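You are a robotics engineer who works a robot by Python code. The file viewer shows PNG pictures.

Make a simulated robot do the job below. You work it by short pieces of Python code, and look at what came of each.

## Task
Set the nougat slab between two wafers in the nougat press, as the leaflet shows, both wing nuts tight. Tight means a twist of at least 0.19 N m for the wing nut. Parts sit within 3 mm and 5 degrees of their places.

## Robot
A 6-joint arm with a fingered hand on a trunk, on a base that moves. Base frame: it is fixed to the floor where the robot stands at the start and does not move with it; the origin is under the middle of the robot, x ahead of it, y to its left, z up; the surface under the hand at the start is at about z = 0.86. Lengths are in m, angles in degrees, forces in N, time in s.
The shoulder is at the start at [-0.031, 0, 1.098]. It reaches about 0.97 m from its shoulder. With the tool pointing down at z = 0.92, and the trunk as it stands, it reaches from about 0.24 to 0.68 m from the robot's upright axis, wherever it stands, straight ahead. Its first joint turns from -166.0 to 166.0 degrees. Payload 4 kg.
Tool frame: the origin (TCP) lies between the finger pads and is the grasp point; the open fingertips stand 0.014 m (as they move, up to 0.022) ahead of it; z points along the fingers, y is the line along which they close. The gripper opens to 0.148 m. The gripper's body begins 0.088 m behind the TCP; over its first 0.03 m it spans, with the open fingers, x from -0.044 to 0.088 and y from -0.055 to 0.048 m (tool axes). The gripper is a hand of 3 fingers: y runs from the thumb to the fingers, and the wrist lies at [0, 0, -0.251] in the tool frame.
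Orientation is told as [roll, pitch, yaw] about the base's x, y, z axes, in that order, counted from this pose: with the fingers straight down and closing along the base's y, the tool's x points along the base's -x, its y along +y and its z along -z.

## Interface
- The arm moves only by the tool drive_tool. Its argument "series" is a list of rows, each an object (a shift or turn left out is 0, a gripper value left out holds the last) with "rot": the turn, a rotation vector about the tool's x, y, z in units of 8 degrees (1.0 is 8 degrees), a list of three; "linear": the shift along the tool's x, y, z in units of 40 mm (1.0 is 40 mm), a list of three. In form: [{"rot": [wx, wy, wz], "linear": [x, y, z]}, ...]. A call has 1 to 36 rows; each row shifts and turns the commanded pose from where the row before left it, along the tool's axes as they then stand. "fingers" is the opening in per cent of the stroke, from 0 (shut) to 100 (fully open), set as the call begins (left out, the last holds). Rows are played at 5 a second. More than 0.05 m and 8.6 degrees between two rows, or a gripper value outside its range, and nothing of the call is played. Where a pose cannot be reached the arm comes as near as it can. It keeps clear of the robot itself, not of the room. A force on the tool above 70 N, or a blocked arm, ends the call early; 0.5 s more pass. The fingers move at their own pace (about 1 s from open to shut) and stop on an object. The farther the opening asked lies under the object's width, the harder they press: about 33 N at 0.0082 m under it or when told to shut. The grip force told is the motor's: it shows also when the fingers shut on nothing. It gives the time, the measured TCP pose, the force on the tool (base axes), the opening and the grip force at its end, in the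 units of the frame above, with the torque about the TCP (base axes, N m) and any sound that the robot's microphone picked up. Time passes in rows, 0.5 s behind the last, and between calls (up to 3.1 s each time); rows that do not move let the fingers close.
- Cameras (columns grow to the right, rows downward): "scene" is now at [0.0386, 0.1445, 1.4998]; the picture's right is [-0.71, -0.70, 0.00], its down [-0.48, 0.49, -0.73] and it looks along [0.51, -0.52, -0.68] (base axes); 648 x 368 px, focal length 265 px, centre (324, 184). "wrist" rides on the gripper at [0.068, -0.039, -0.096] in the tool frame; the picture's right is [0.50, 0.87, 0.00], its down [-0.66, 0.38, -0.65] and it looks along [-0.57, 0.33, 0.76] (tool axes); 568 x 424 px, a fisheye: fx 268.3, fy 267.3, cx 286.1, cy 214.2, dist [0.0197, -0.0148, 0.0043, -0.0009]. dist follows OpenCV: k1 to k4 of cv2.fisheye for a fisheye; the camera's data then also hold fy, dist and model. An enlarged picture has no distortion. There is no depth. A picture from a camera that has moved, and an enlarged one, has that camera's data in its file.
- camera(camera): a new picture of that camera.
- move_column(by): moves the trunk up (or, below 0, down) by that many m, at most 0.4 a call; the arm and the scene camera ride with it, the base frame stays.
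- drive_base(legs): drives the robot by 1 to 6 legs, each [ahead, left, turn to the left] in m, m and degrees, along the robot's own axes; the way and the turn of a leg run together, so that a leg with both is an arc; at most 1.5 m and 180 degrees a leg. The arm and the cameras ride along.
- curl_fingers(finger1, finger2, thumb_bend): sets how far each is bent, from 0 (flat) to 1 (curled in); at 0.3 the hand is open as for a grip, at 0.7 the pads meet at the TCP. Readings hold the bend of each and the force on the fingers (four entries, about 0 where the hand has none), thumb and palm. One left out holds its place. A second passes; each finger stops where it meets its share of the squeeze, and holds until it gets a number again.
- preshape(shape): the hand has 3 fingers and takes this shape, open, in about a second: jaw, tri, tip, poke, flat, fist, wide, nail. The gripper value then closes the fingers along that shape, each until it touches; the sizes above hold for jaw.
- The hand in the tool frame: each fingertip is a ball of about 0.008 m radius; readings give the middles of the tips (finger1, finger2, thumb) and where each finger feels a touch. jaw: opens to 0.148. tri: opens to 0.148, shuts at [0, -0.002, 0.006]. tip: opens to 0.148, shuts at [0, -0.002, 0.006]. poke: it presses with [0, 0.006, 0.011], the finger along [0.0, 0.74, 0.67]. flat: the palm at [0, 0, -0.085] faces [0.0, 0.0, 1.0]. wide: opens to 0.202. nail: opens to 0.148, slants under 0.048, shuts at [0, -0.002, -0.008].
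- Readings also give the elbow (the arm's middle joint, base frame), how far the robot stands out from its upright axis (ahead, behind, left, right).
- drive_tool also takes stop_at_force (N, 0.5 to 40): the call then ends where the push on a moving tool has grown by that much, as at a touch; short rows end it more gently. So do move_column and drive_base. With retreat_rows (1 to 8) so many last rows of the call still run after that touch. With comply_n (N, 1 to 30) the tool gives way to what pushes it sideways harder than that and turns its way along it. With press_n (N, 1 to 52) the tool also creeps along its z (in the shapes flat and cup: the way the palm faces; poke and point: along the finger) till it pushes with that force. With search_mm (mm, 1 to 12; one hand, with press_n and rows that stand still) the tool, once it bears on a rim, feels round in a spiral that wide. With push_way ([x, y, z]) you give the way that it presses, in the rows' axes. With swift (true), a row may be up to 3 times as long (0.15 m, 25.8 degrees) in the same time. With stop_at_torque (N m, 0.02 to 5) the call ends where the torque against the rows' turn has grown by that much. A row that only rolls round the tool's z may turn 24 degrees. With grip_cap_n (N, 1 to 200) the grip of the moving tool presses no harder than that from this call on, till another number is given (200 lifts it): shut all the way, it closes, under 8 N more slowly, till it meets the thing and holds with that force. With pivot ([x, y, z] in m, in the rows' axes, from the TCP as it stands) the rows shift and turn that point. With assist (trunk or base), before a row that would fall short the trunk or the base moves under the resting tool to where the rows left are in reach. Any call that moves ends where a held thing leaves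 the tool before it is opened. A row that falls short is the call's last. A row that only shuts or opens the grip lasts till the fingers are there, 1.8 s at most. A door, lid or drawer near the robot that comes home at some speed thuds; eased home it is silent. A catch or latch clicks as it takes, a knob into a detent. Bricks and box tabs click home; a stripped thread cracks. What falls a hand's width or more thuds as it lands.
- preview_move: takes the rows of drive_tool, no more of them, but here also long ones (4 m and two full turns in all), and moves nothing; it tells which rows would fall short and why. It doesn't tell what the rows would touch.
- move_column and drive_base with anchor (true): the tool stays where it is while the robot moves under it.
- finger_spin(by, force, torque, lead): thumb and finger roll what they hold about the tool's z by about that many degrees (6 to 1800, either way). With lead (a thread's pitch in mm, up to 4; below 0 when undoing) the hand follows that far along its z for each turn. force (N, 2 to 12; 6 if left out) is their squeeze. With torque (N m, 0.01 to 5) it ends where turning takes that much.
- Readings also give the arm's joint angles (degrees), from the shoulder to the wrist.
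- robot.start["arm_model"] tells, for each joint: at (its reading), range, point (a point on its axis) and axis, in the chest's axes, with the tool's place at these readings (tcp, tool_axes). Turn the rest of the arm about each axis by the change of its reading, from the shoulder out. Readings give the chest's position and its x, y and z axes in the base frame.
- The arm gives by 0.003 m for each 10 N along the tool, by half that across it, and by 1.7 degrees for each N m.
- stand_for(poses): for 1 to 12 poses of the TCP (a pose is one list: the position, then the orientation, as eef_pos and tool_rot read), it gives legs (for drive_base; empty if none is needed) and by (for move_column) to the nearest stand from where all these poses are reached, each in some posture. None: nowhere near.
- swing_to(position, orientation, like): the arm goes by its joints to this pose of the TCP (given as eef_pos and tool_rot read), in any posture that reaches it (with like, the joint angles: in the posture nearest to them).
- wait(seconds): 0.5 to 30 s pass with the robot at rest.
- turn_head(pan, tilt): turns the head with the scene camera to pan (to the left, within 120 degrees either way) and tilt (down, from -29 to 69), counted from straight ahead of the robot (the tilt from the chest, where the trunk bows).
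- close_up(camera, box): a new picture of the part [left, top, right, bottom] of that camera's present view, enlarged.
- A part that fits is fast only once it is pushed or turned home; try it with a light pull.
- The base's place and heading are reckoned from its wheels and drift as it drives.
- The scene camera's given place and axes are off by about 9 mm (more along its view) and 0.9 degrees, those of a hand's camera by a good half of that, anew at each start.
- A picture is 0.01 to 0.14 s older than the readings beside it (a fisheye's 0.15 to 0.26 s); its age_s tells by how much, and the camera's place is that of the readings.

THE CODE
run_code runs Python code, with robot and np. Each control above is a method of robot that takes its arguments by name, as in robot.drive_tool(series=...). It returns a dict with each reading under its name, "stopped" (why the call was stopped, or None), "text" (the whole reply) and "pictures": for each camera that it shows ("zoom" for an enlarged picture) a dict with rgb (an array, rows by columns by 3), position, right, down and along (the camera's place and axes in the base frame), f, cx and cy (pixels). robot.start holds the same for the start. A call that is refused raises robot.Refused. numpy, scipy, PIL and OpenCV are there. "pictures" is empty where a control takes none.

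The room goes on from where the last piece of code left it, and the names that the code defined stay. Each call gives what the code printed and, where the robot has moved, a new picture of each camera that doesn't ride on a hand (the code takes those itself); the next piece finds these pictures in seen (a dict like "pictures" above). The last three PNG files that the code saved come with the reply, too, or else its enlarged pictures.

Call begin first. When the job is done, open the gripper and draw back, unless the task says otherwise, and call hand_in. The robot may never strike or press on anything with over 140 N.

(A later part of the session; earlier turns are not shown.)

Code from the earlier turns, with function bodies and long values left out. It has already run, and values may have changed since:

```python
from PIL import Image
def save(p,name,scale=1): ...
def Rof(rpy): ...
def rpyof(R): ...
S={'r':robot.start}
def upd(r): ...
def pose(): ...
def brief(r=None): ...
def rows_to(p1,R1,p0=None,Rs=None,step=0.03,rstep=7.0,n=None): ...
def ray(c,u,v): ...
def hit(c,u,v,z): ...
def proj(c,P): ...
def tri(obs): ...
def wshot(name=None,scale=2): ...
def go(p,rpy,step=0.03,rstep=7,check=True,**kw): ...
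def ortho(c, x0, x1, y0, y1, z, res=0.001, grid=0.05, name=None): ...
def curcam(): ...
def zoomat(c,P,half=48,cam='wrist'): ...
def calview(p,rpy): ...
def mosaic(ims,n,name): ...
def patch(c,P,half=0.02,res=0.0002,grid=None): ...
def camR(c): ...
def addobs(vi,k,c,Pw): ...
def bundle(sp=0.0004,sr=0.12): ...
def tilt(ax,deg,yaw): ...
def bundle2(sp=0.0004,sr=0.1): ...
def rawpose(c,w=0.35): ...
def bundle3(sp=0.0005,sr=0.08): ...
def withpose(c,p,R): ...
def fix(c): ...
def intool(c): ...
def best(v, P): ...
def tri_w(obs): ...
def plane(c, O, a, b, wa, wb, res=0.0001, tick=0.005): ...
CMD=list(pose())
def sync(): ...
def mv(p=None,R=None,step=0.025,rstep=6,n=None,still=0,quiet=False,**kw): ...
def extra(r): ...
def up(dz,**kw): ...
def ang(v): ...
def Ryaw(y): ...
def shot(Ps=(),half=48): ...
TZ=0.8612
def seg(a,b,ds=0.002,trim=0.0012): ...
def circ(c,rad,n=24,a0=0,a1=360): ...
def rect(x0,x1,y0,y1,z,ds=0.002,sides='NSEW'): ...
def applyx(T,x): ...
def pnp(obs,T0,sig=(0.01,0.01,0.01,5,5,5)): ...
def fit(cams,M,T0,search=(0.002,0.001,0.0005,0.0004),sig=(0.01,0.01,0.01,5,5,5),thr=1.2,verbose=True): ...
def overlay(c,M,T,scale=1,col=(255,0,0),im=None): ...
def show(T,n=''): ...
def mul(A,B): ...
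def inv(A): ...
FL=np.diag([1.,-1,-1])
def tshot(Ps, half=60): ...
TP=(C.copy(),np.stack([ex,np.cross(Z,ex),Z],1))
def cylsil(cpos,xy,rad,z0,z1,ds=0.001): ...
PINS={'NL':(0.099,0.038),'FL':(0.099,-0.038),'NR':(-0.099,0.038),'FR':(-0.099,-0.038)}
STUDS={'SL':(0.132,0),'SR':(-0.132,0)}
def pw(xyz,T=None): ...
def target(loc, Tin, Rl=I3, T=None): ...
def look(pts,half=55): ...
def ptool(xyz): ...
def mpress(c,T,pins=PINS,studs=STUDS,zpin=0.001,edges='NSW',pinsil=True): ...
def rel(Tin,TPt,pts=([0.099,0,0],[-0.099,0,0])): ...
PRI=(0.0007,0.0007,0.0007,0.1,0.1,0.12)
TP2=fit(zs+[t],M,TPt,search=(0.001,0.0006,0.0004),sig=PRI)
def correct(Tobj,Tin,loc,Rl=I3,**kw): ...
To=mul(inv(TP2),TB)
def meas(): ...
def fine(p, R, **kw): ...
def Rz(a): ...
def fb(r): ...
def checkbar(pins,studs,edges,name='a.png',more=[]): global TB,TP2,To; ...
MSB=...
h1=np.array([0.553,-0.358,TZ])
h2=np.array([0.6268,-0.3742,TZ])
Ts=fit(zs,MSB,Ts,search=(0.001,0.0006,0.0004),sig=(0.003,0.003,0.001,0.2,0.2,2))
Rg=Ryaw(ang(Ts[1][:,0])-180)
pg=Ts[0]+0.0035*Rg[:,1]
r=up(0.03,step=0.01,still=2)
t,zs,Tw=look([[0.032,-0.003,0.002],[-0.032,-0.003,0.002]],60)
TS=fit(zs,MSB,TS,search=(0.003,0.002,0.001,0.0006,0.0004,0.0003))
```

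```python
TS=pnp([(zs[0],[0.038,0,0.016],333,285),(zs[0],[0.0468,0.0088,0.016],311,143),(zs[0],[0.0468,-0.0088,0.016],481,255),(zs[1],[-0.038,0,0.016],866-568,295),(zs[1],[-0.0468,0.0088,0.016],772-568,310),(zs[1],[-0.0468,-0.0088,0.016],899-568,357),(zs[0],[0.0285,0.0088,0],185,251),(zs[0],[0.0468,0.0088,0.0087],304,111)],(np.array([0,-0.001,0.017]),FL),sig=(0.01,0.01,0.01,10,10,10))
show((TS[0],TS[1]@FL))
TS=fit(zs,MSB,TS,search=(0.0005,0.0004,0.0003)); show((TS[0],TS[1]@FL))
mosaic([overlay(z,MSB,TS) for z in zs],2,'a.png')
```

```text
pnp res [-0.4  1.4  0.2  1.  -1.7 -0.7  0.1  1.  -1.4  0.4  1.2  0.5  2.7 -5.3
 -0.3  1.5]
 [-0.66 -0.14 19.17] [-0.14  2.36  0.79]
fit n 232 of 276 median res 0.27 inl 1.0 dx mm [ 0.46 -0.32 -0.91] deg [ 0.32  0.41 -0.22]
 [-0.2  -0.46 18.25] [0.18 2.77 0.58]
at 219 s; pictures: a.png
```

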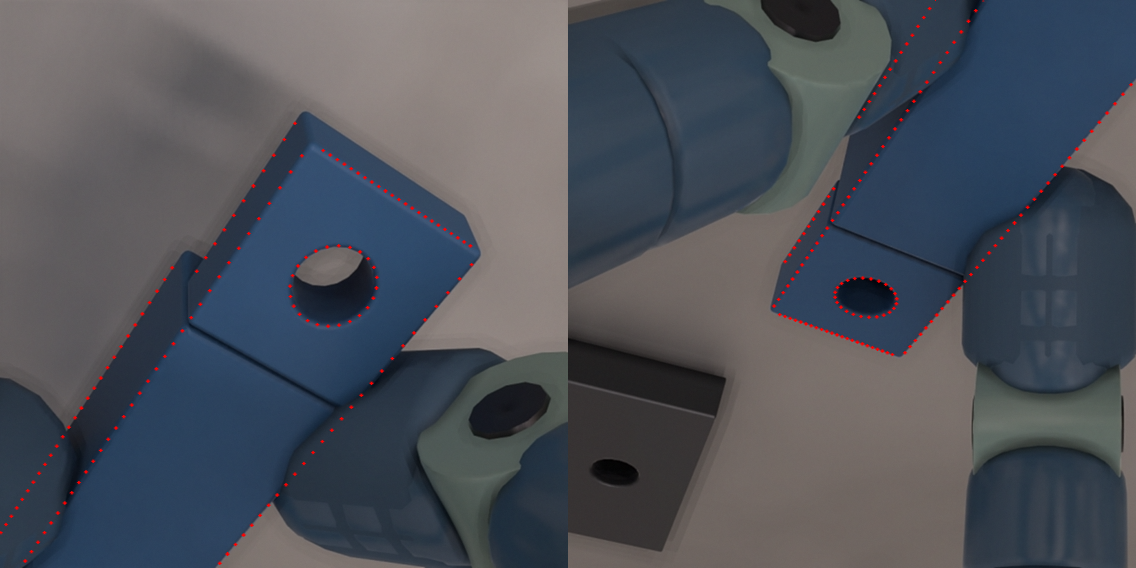

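```python
up(0.05)
RL=Rz(90)
p,R=target([0.099,0,0.075],TS,RL); mv(p,R)
p,R=target([0.099,0,0.022],TS,RL); fine(p,R,step=0.01,still=3,stop_at_force=4)
def mframe(c,T):
    # top edges of the two seated long bars
    return np.vstack([rect(-0.0888,0.0888,s*0.038-0.0088,s*0.038+0.0088,0.0158,0.003,'NS') for s in (1,-1)])
def checksb(pins,studs,edges,more=[],name='a.png'):
    global TS,TP2,To
    y=TS[0][1]
    t,zs,Tw=look([[0.036,y,0.006],[-0.036,y,0.006]]+[ptool(m) for m in more],60)
    TPt=mul(inv(Tw),TP)
    TS=fit(zs[:2],MSB,TS,search=(0.0006,0.0004,0.0003)); show((TS[0],TS[1]@FL))
    M=mpress(t,TPt,pins,studs,pinsil=False,edges=edges)
    TP2=fit(zs+[t],M,TPt,search=(0.0012,0.0006,0.0004),sig=PRI)
    To=rel(TS,TP2,([0.038,0,0.0085],[-0.038,0,0.0085]))
    M=np.vstack([M,mframe(t,TP2)])
    mosaic([overlay(z,M,TP2,col=(0,255,0),im=overlay(z,MSB,TS)) for z in zs],3,name)
    Image.fromarray(overlay(t,M,TP2,2,col=(0,255,0))).save('b.png')
    return t,zs
t,zs=checksb(['NL','FL'],['SL'],'NSE',[[0.132,0,0.03],[0.13,0.05,0]])
```

```text
t 219.5 pos [0.5911, -0.3621, 0.9679] rot [-0.2, 0.2, -11.7] F [0.1, 0.2, 0.2] T [0.0, 0.03, -0.01] w 0.0205 ff 12.4 stop None
   err [-0.1 -0.1  0.2] [-0.04 -0.2   0.19] {'touch': [[0.0197, 0.0092, 0.0066], [-0.0197, 0.0082, 0.0073], [-0.0003, -0.0099, 0.0068]]}
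t 221.2 pos [0.5352, -0.484, 0.977] rot [0.2, -2.9, -11.7] F [0.3, -0.8, 0.1] T [-0.03, 0.02, 0.01] w 0.0205 ff 12.5 stop None
   err [-2.1 -0.6  0.6] [ 0.02 -0.13  0.13] {'touch': [[0.0207, 0.0095, 0.0061], [-0.0198, 0.0079, 0.0067], [-0.0004, -0.0099, 0.0065]]}
t 224.1 pos [0.5381, -0.4836, 0.9253] rot [0.0, -2.8, -11.7] F [0.9, -0.5, 0.0] T [0.0, 0.0, -0.01] w 0.0205 ff 11.7 stop None
   err [-0.7 -0.9  2.4] [-0.2  -0.06  0.27] {'mean force': [0.18, 0.01, -0.51], 'touch': [[0.0199, 0.0091, 0.006], [-0.0202, 0.0085, 0.0074], [0.0, -0.01, 0.0067]]}
fit n 225 of 276 median res 0.46 inl 1.0 dx mm [ 0.14 -0.02 -0.3 ] deg [-0.57  0.3   0.07]
 [-0.06 -0.48 17.95] [-0.38  3.08  0.62]
fit n 317 of 366 median res 0.8 inl 0.85 dx mm [0.31 0.69 0.42] deg [-0.27 -0.05 -0.15]
obj in press [98.32 -1.31 23.56] [-0.21 -0.32 89.9 ]
    [98.35 36.64 32.27]
    [ 98.23 -39.36  31.85]
at 224 s; pictures: scene, a.png, b.png
```

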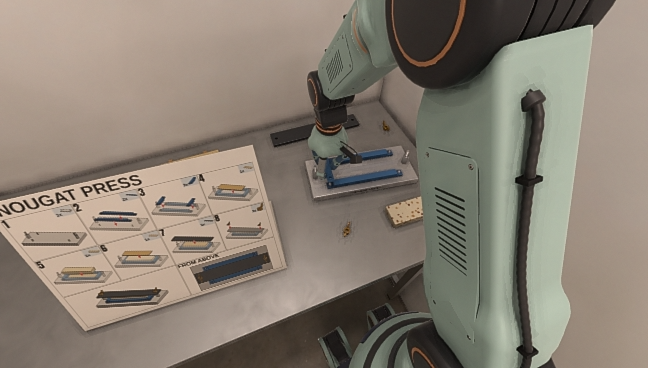

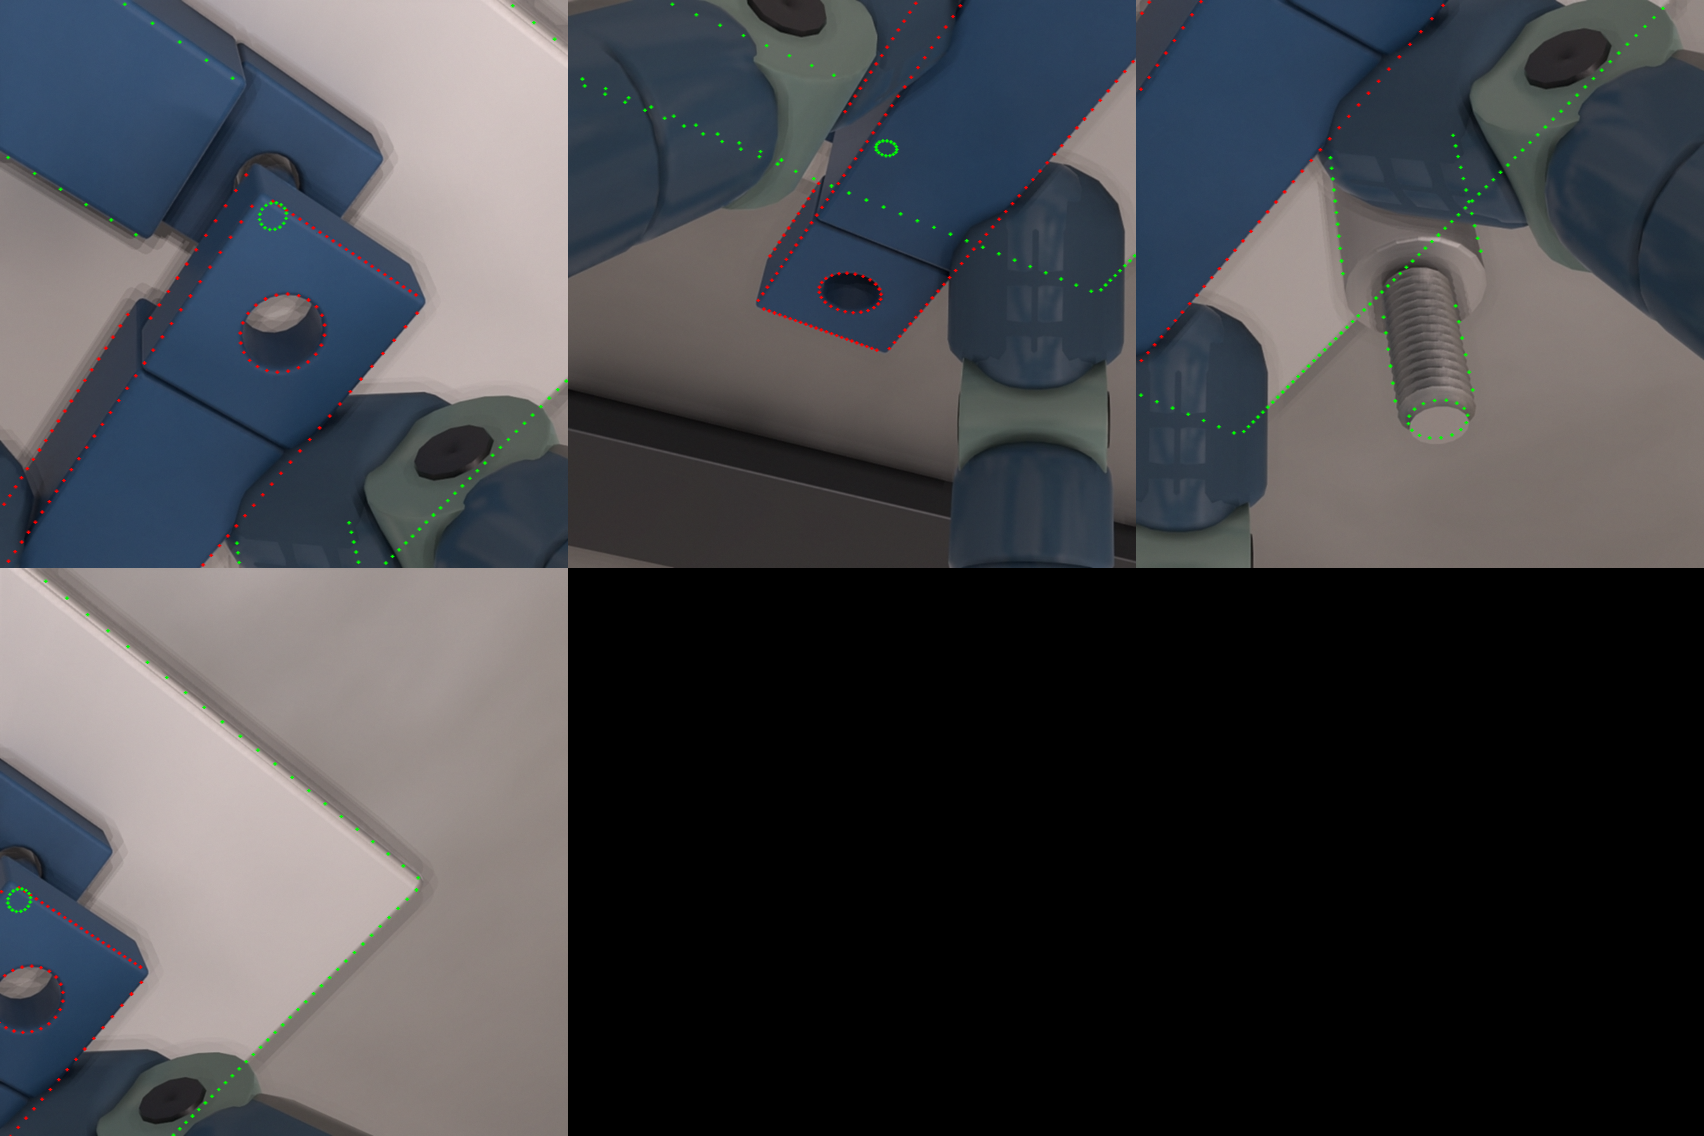

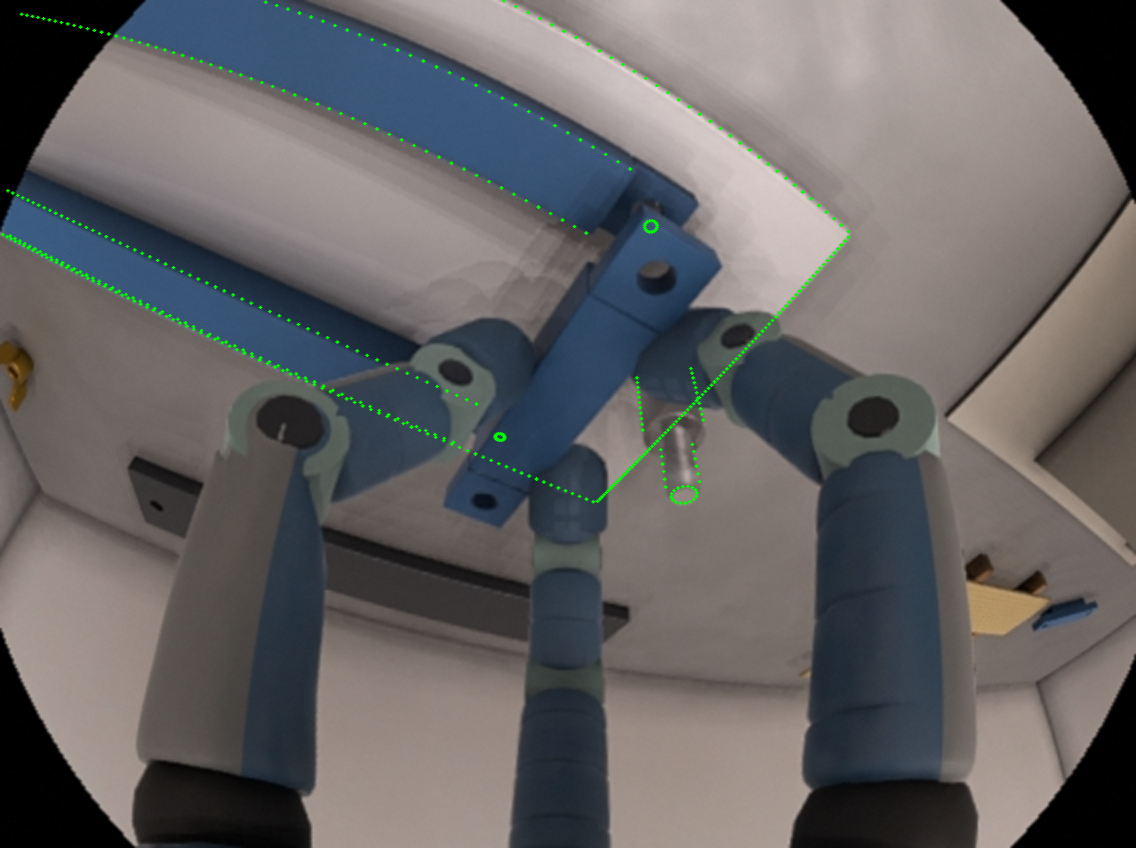

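```python
def plate_edges(cp,edges):
    out=[];rr=0.002
    for k in edges:
        ax,sg,h,L={'N':(1,1,0.065,0.146),'S':(1,-1,0.065,0.146),'E':(0,1,0.15,0.061),'W':(0,-1,0.15,0.061)}[k]
        d=np.array([h-rr-sg*cp[ax],-rr-cp[2]]); d/=np.linalg.norm(d); n=np.array([-d[1],d[0]])
        if n[1]<0: n=np.array([1,0.1])
        o,z=sg*(h-rr+rr*n[0]),-rr+rr*n[1]
        out.append(seg([-L,o,z],[L,o,z],0.003) if ax==1 else seg([o,-L,z],[o,L,z],0.003))
    return np.vstack(out)
def mpress(c,T,pins=PINS,studs=STUDS,zpin=0.001,edges='NSW',pinsil=False,zs0=0.004):
    cp=T[1].T@(c['position']-T[0]); out=[]
    for k in pins:
        xy=PINS[k]; out+= [circ([*xy,0.015],0.0014,16)]
        if pinsil: out+=[cylsil(cp,xy,0.003,zpin,0.012)]
    for k in studs:
        xy=STUDS[k]; out+= [circ([*xy,0.0498],0.003,40),cylsil(cp,xy,0.008,zs0,0.027,0.002),cylsil(cp,xy,0.004,0.034,0.047,0.002)]
    if edges: out.append(plate_edges(cp,edges))
    return np.vstack(out)
ar=([],['SL'],'NE',[[0.132,0,0.03],[0.13,0.05,0],[0.03,0.05,0]])
t,zs=checksb(*ar)
correct(To,TS,[0.099,0,0.011],RL,still=3,step=0.003,stop_at_force=3)
t,zs=checksb(*ar)
```

```text
fit n 223 of 276 median res 0.48 inl 1.0 dx mm [ 0.02 -0.   -0.02] deg [-0.06  0.02  0.01]
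 [-0.04 -0.48 17.93] [-0.44  3.1   0.63]
fit n 246 of 211 median res 0.45 inl 0.87 dx mm [-0.05  0.92 -0.6 ] deg [ 0.11 -0.1  -0.07]
obj in press [97.94 -0.84 23.18] [-0.65 -0.39 90.  ]
    [97.85 37.11 31.94]
    [ 97.85 -38.89  31.42]
t 225.9 pos [0.5387, -0.4817, 0.9106] rot [-0.5, -3.2, -11.6] F [0.7, 0.4, -1.0] T [-0.01, 0.0, 0.0] w 0.0205 ff 11.8 stop None
   err [ 0.6 -0.4 -0.1] [-0.06 -0.11  0.34] {'mean force': [0.0, 0.1, -0.18], 'touch': [[0.0195, 0.0087, 0.0064], [-0.0207, 0.0079, 0.0063], [0.0006, -0.0096, 0.0068]]}
fit n 234 of 276 median res 0.4 inl 1.0 dx mm [ 0.3  -0.43 -0.47] deg [ 0.92  0.36 -0.13]
 [ 0.26 -0.91 17.46] [0.48 3.45 0.56]
fit n 246 of 211 median res 0.44 inl 0.94 dx mm [-1.26  0.67  0.72] deg [ 0.13 -0.15 -0.16]
obj in press [99.33 -0.18 11.19] [ 0.82 -0.42 90.08]
    [99.4  37.76 19.97]
    [ 99.51 -38.24  19.41]
at 226 s; pictures: scene, a.png, b.png
```

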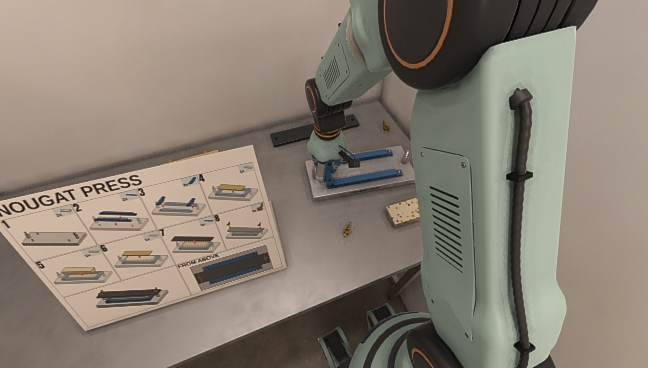

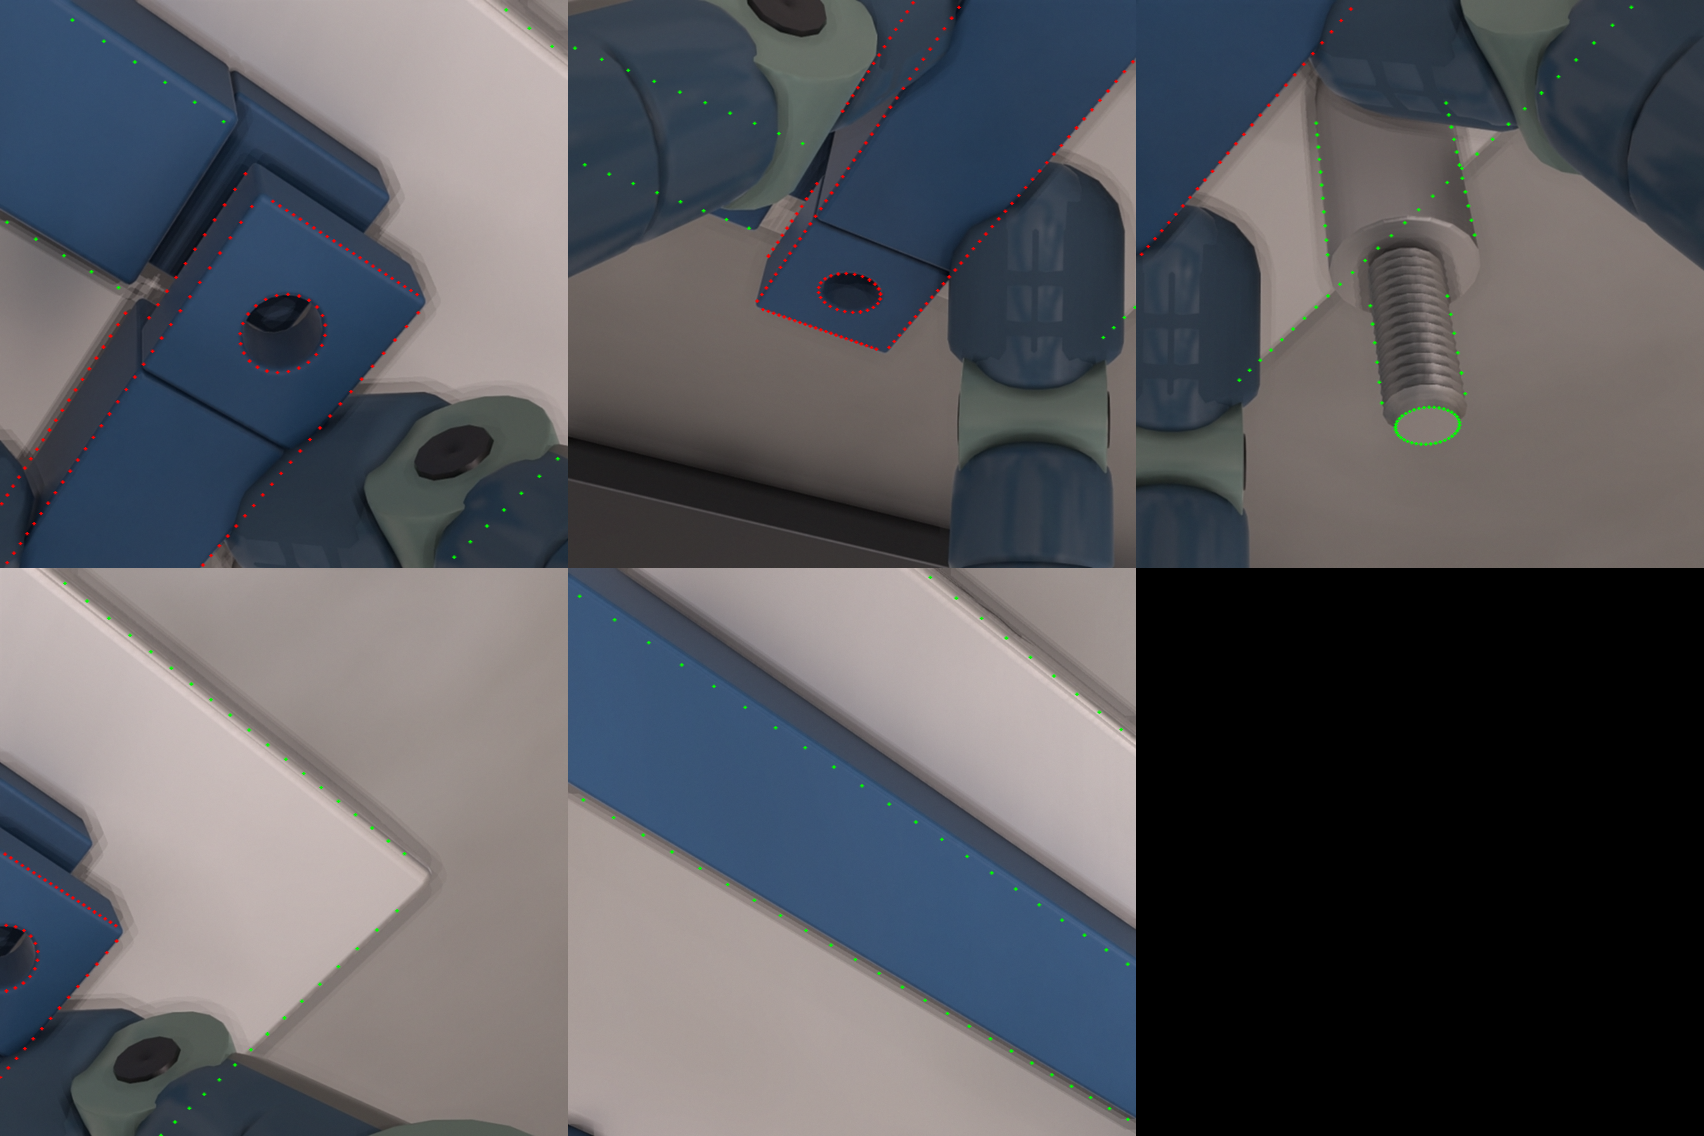

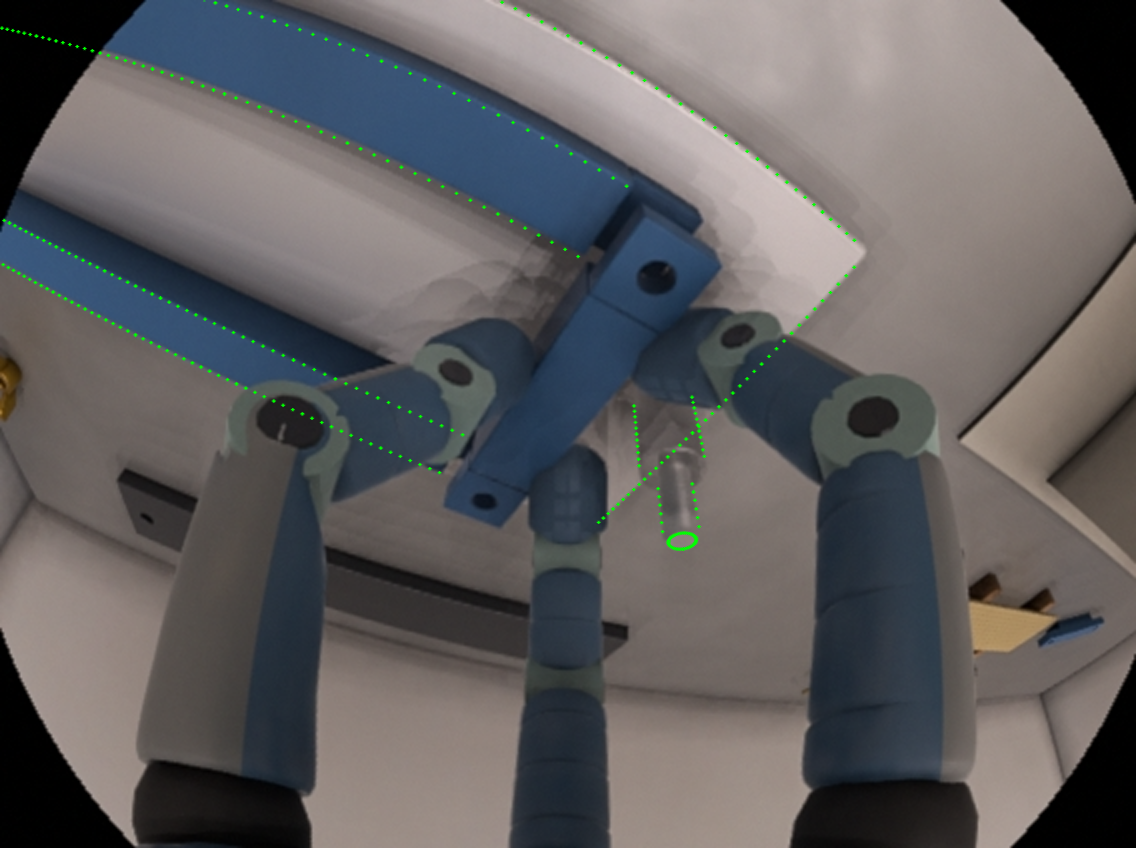

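```python
r=mv(CMD[0]+TP[1]@[-0.0002,0.0002,-0.0145],step=0.001,stop_at_force=4,still=1)
t,zs=checksb(*ar)
```

```text
RESYNC
t 228.9 pos [0.5367, -0.4822, 0.9015] rot [-0.4, -3.0, -11.7] F [-0.3, -0.1, 1.6] T [0.04, 0.09, -0.03] w 0.0202 ff 9.1 stop stopped in row 12: the force on the tool changed by as much as was asked; the commanded pose now lies on the row's line, as far along as the tool got
   err [-1.2 -0.7  5.3] [0.08 0.07 0.25] {'touch': [[0.0202, 0.0072, 0.0077], [-0.0202, 0.0073, 0.007], [-0.0009, -0.0108, 0.0082]], 'stopped in row 12': "the force on the tool changed by as much as was asked; the commanded pose now lies on the row's line, as far along as the tool got"}
fit n 124 of 276 median res 0.55 inl 0.98 dx mm [ 0.47 -0.04 -0.77] deg [-1.8   0.72  0.32]
 [ 0.73 -0.95 16.69] [-1.31  4.18  0.76]
fit n 259 of 211 median res 0.45 inl 0.95 dx mm [-0.74  0.2   0.86] deg [ 0.04 -0.15 -0.1 ]
obj in press [99.21  1.64  2.9 ] [-0.94 -1.28 89.8 ]
    [99.2  39.44 12.24]
    [ 98.94 -36.54  10.54]
at 229 s; pictures: scene, a.png, b.png
```

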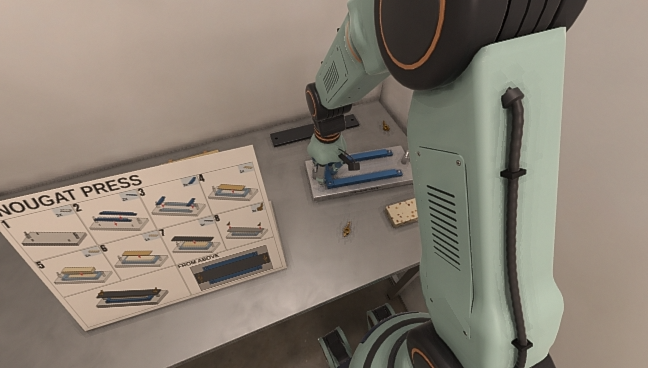

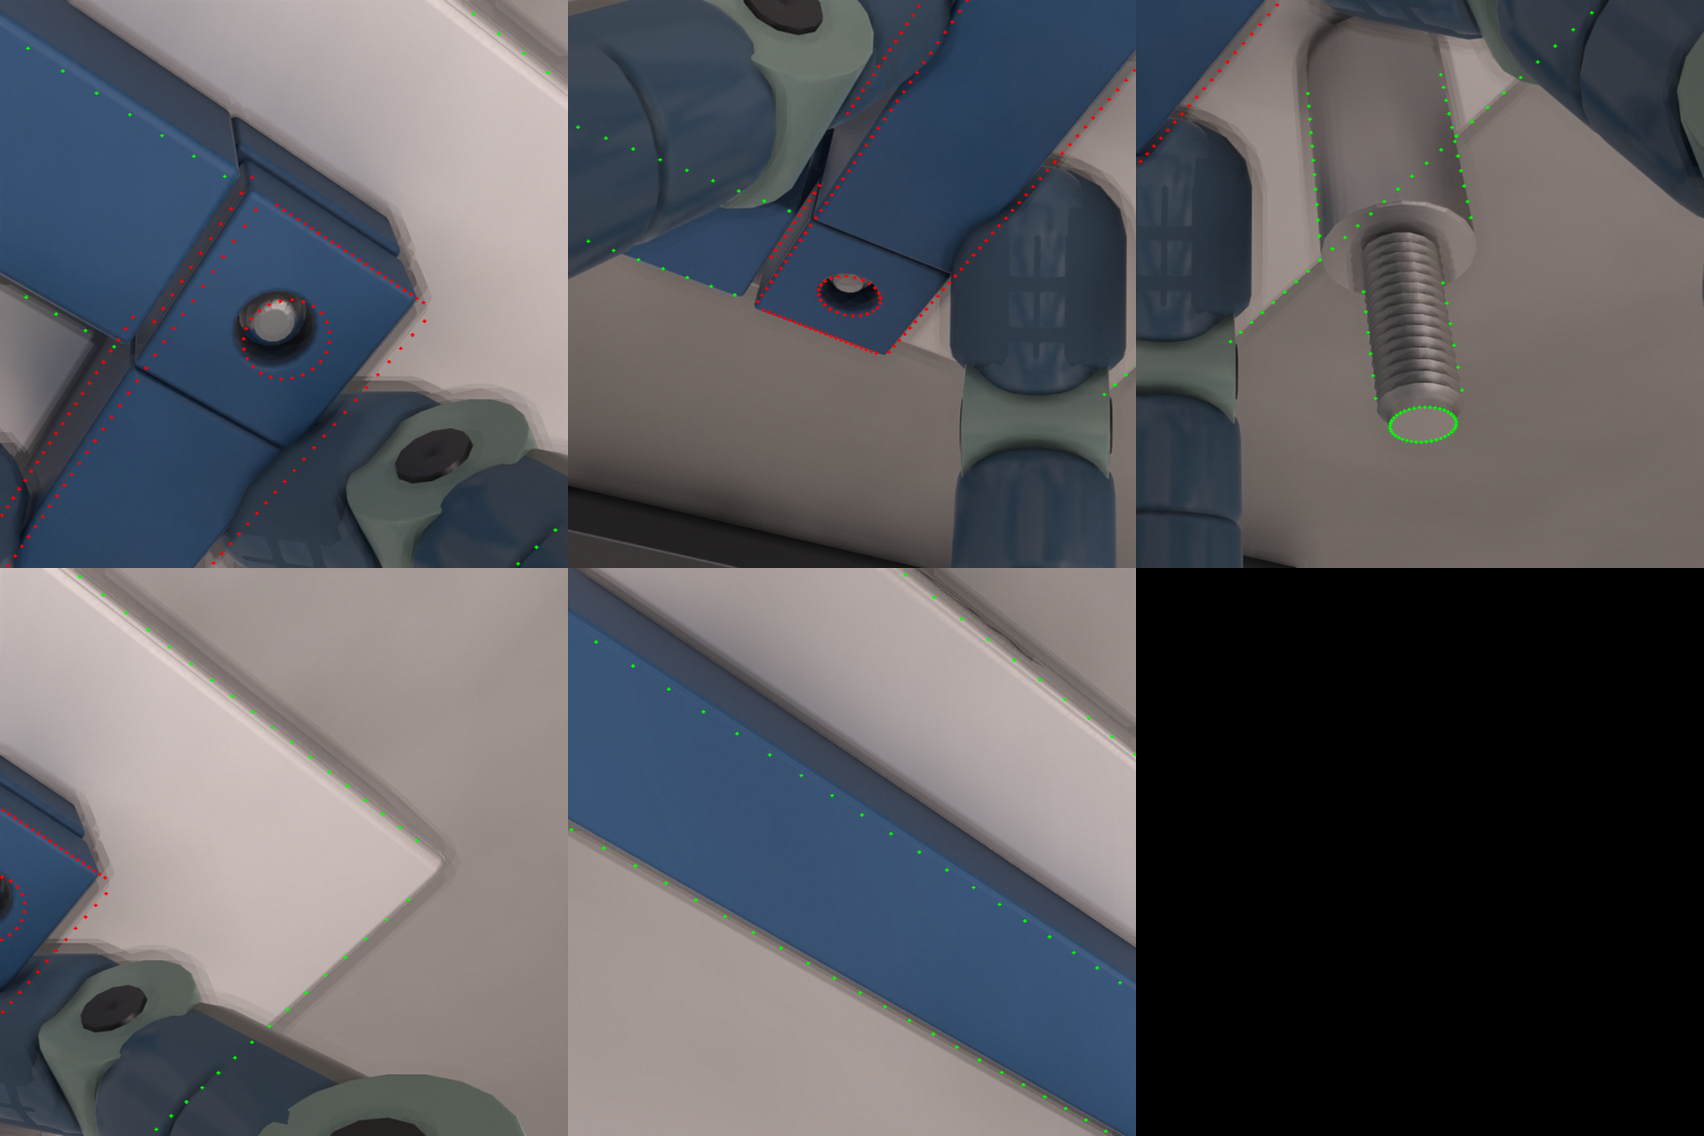

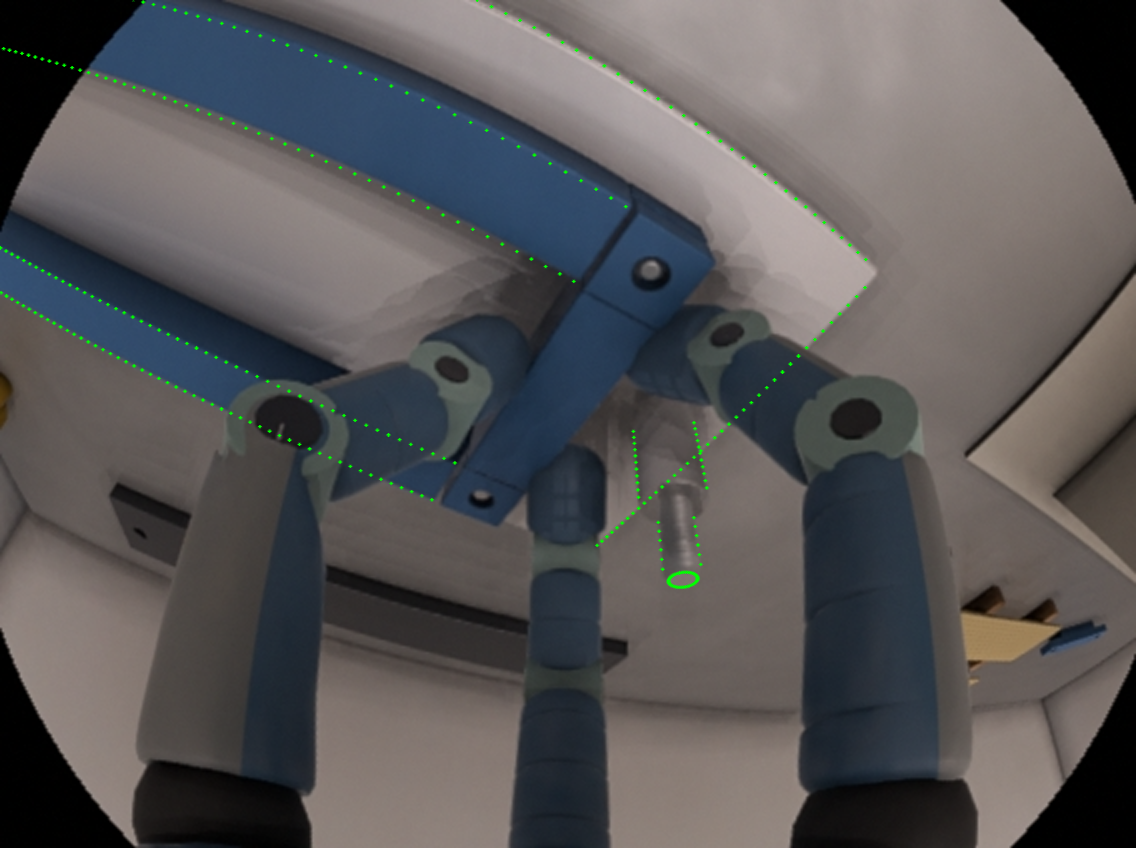

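```python
up(0.001)
r=upd(robot.curl_fingers(thumb_bend=0.58,finger1=0.56,finger2=0.56)); fb(r); brief(r)
up(0.055,step=0.008)
mv([0.52,-0.50,1.0],Ryaw(-60))
mv([0.50,-0.52,1.0],Ryaw(-102),still=2,fingers=80)
f,zs=shot([pw([0.099,0.0,0.01]),pw([-0.099,0.0,0.01])],70)
print(S['r']['shape'])
M=mpress(f,TP,['NL','FL','NR','FR'],['SL','SR'],edges='SW')
T2=fit(zs+[f],M,TP,search=(0.0015,0.0006,0.0004),sig=PRI)
Ts=fit(zs[:1],MSB,mul(T2,(np.array([0.099,0,0]),RL)),search=(0.001,0.0005,0.0004),sig=(0.001,0.001,0.001,1,1,1)); show(mul(inv(T2),Ts))
mosaic([overlay(z,M,T2,col=(0,255,0),im=overlay(z,MSB,Ts)) for z in zs],2,'b.png'); save(f,'c.png',2)
```

```text
t 229.4 pos [0.537, -0.4816, 0.9024] rot [-0.4, -3.0, -11.7] F [-0.5, -0.7, 0.1] T [0.01, 0.05, -0.02] w 0.0205 ff 8.5 stop None
   err [ 0.3  0.6 -0.1] [0. 0. 0.] {'touch': [[0.0194, 0.0074, 0.0074], [-0.0203, 0.0067, 0.0068], [-0.0004, -0.011, 0.0088]]}
[0.56, 0.56, 0.57] [[0.0295, 0.0172, 0.0059], [-0.0297, 0.0174, 0.0064], [0.0002, -0.0311, 0.0068]] [0.0, 0.1, 0.0, 0.0, 0.0, 0.0] None
t 230.7 pos [0.5371, -0.4815, 0.9023] rot [-0.5, -3.1, -11.7] F [-0.7, -0.2, 0.5] T [-0.03, 0.04, 0.01] w 0.0415 ff 0.0 stop None
t 232.5 pos [0.5365, -0.4835, 0.9584] rot [-0.5, -3.1, -11.7] F [-0.2, -1.4, -0.4] T [0.02, -0.01, 0.04] w 0.0416 ff 0.0 stop None
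   err [-0.2 -1.3  0.9] [-0.12 -0.08 -0.01] {}
t 234.8 pos [0.5201, -0.4998, 1.0013] rot [0.1, -0.5, -60.1] F [-0.4, 0.3, -0.2] T [0.0, 0.02, 0.01] w 0.0417 ff 0.2 stop None
   err [0.1 0.2 1.3] [-0.38 -0.34 -0.1 ] {}
t 237.0 pos [0.5018, -0.5197, 1.0] rot [0.2, 0.1, -102.3] F [-0.2, 0.6, -0.9] T [0.0, 0.0, 0.02] w 0.1154 ff 0.0 stop None
   err [1.8 0.3 0. ] [ 0.06 -0.22 -0.3 ] {'mean force': [-0.07, -0.07, -0.24]}
jaw
fit n 492 of 349 median res 0.61 inl 0.83 dx mm [ 1.75  0.46 -0.45] deg [-0.03  0.08  0.02]
fit n 205 of 276 median res 0.43 inl 0.92 dx mm [ 0.12 -0.16 -0.84] deg [ 0.06 -1.28  0.9 ]
 [98.87 -0.16 -0.84] [-0.32  1.24 90.9 ]
at 237 s; pictures: scene, b.png, c.png
```

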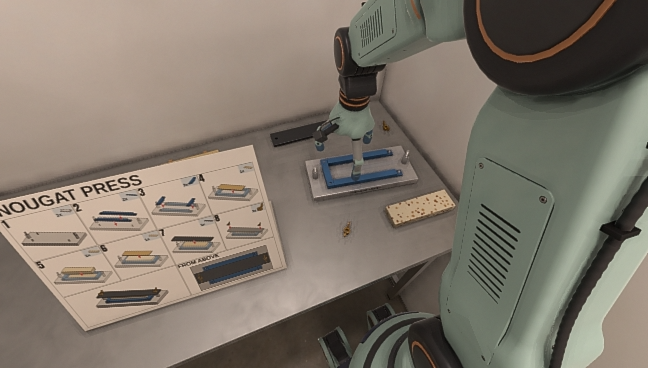

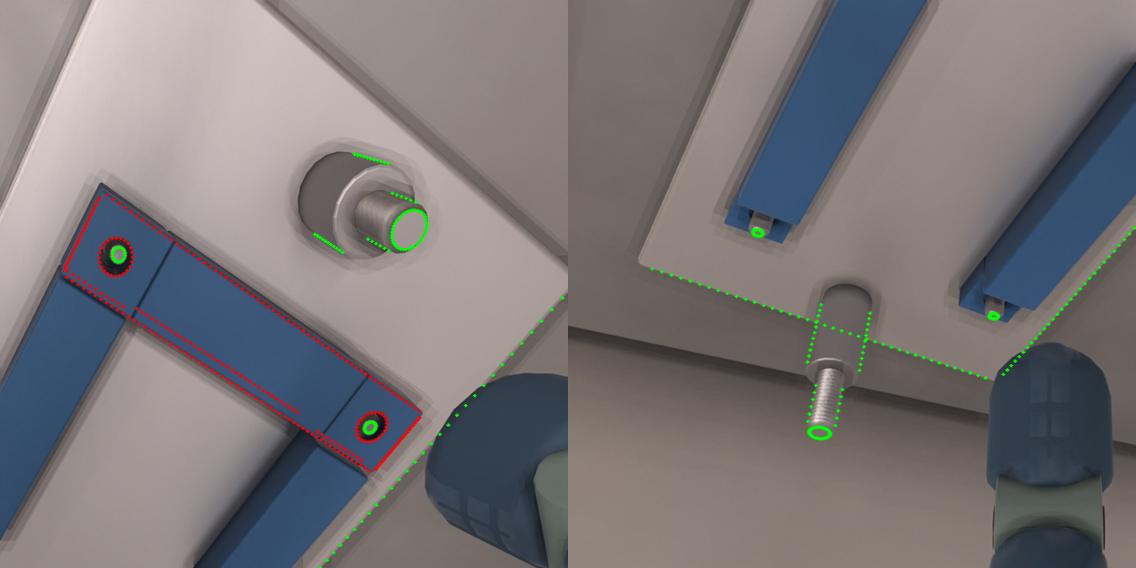

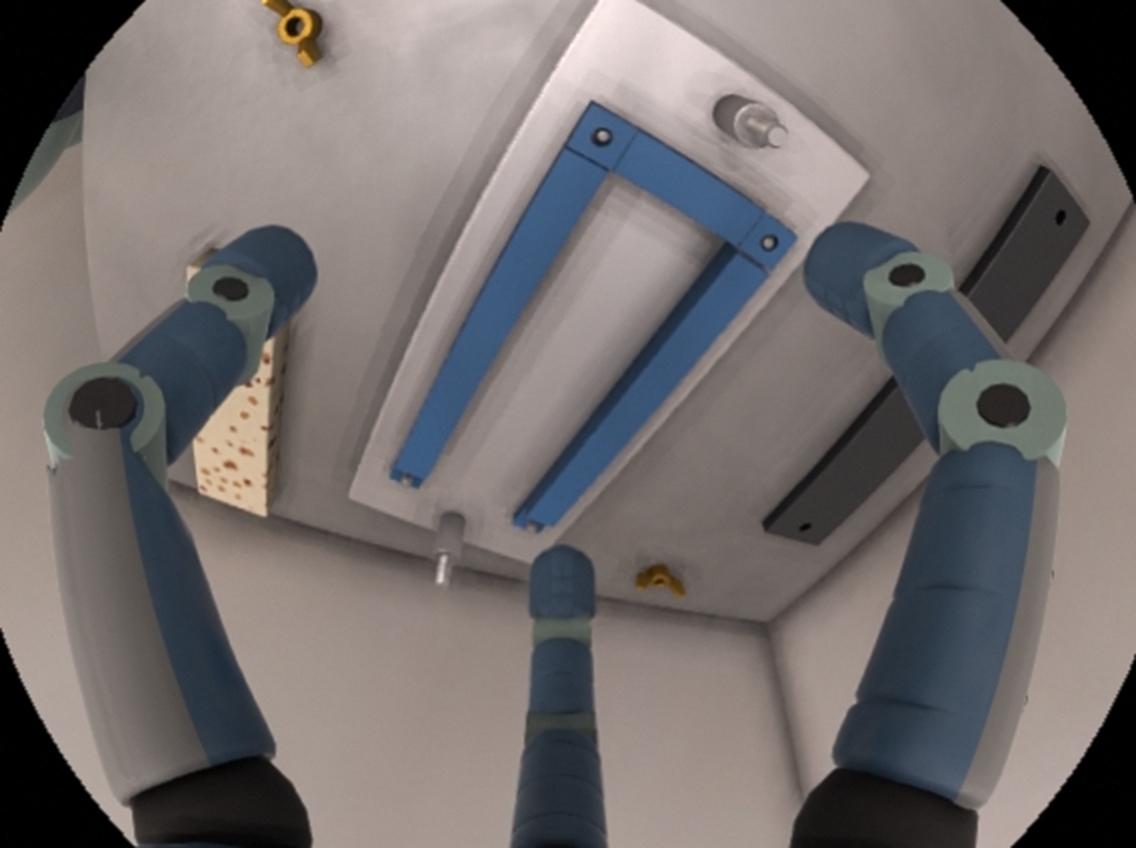

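```python
mv([0.62,-0.47,1.10],Ryaw(-170),fingers=100)
mv([0.64,-0.42,1.12],Ryaw(-255),still=2)
f1,_=shot(); save(f1,'a.png',2)
mv([0.56,-0.50,1.20],Ryaw(-262),still=2)
f2,_=shot(); save(f2,'b.png',2)
print(S['r']['joint angles'])
```

```text
t 239.8 pos [0.6187, -0.4697, 1.1005] rot [-0.1, 0.2, -170.4] F [-1.5, -0.3, 0.1] T [-0.02, 0.01, 0.01] w 0.1471 ff 0.0 stop None
   err [-1.3  0.3  0.5] [ 0.13 -0.18 -0.4 ] {}
t 243.3 pos [0.6394, -0.4187, 1.118] rot [-0.1, 0.2, 104.7] F [-0.9, -0.7, -0.2] T [0.03, 0.02, 0.02] w 0.1471 ff 0.0 stop None
   err [-0.6  1.3 -2. ] [-0.17 -0.15 -0.3 ] {'mean force': [0.45, -0.03, 0.5]}
t 245.3 pos [0.559, -0.4988, 1.1993] rot [-0.1, 0.2, 97.9] F [-0.1, 0.2, 0.0] T [0.0, -0.02, 0.02] w 0.1471 ff 0.0 stop None
   err [-1.   1.2 -0.7] [-0.18 -0.13 -0.1 ] {'mean force': [-0.34, -0.11, 0.16]}
[5.4, 8.3, 0.0, 78.2, 0.6, 84.4, 166.5]
at 245 s; pictures: scene, a.png, b.png
```

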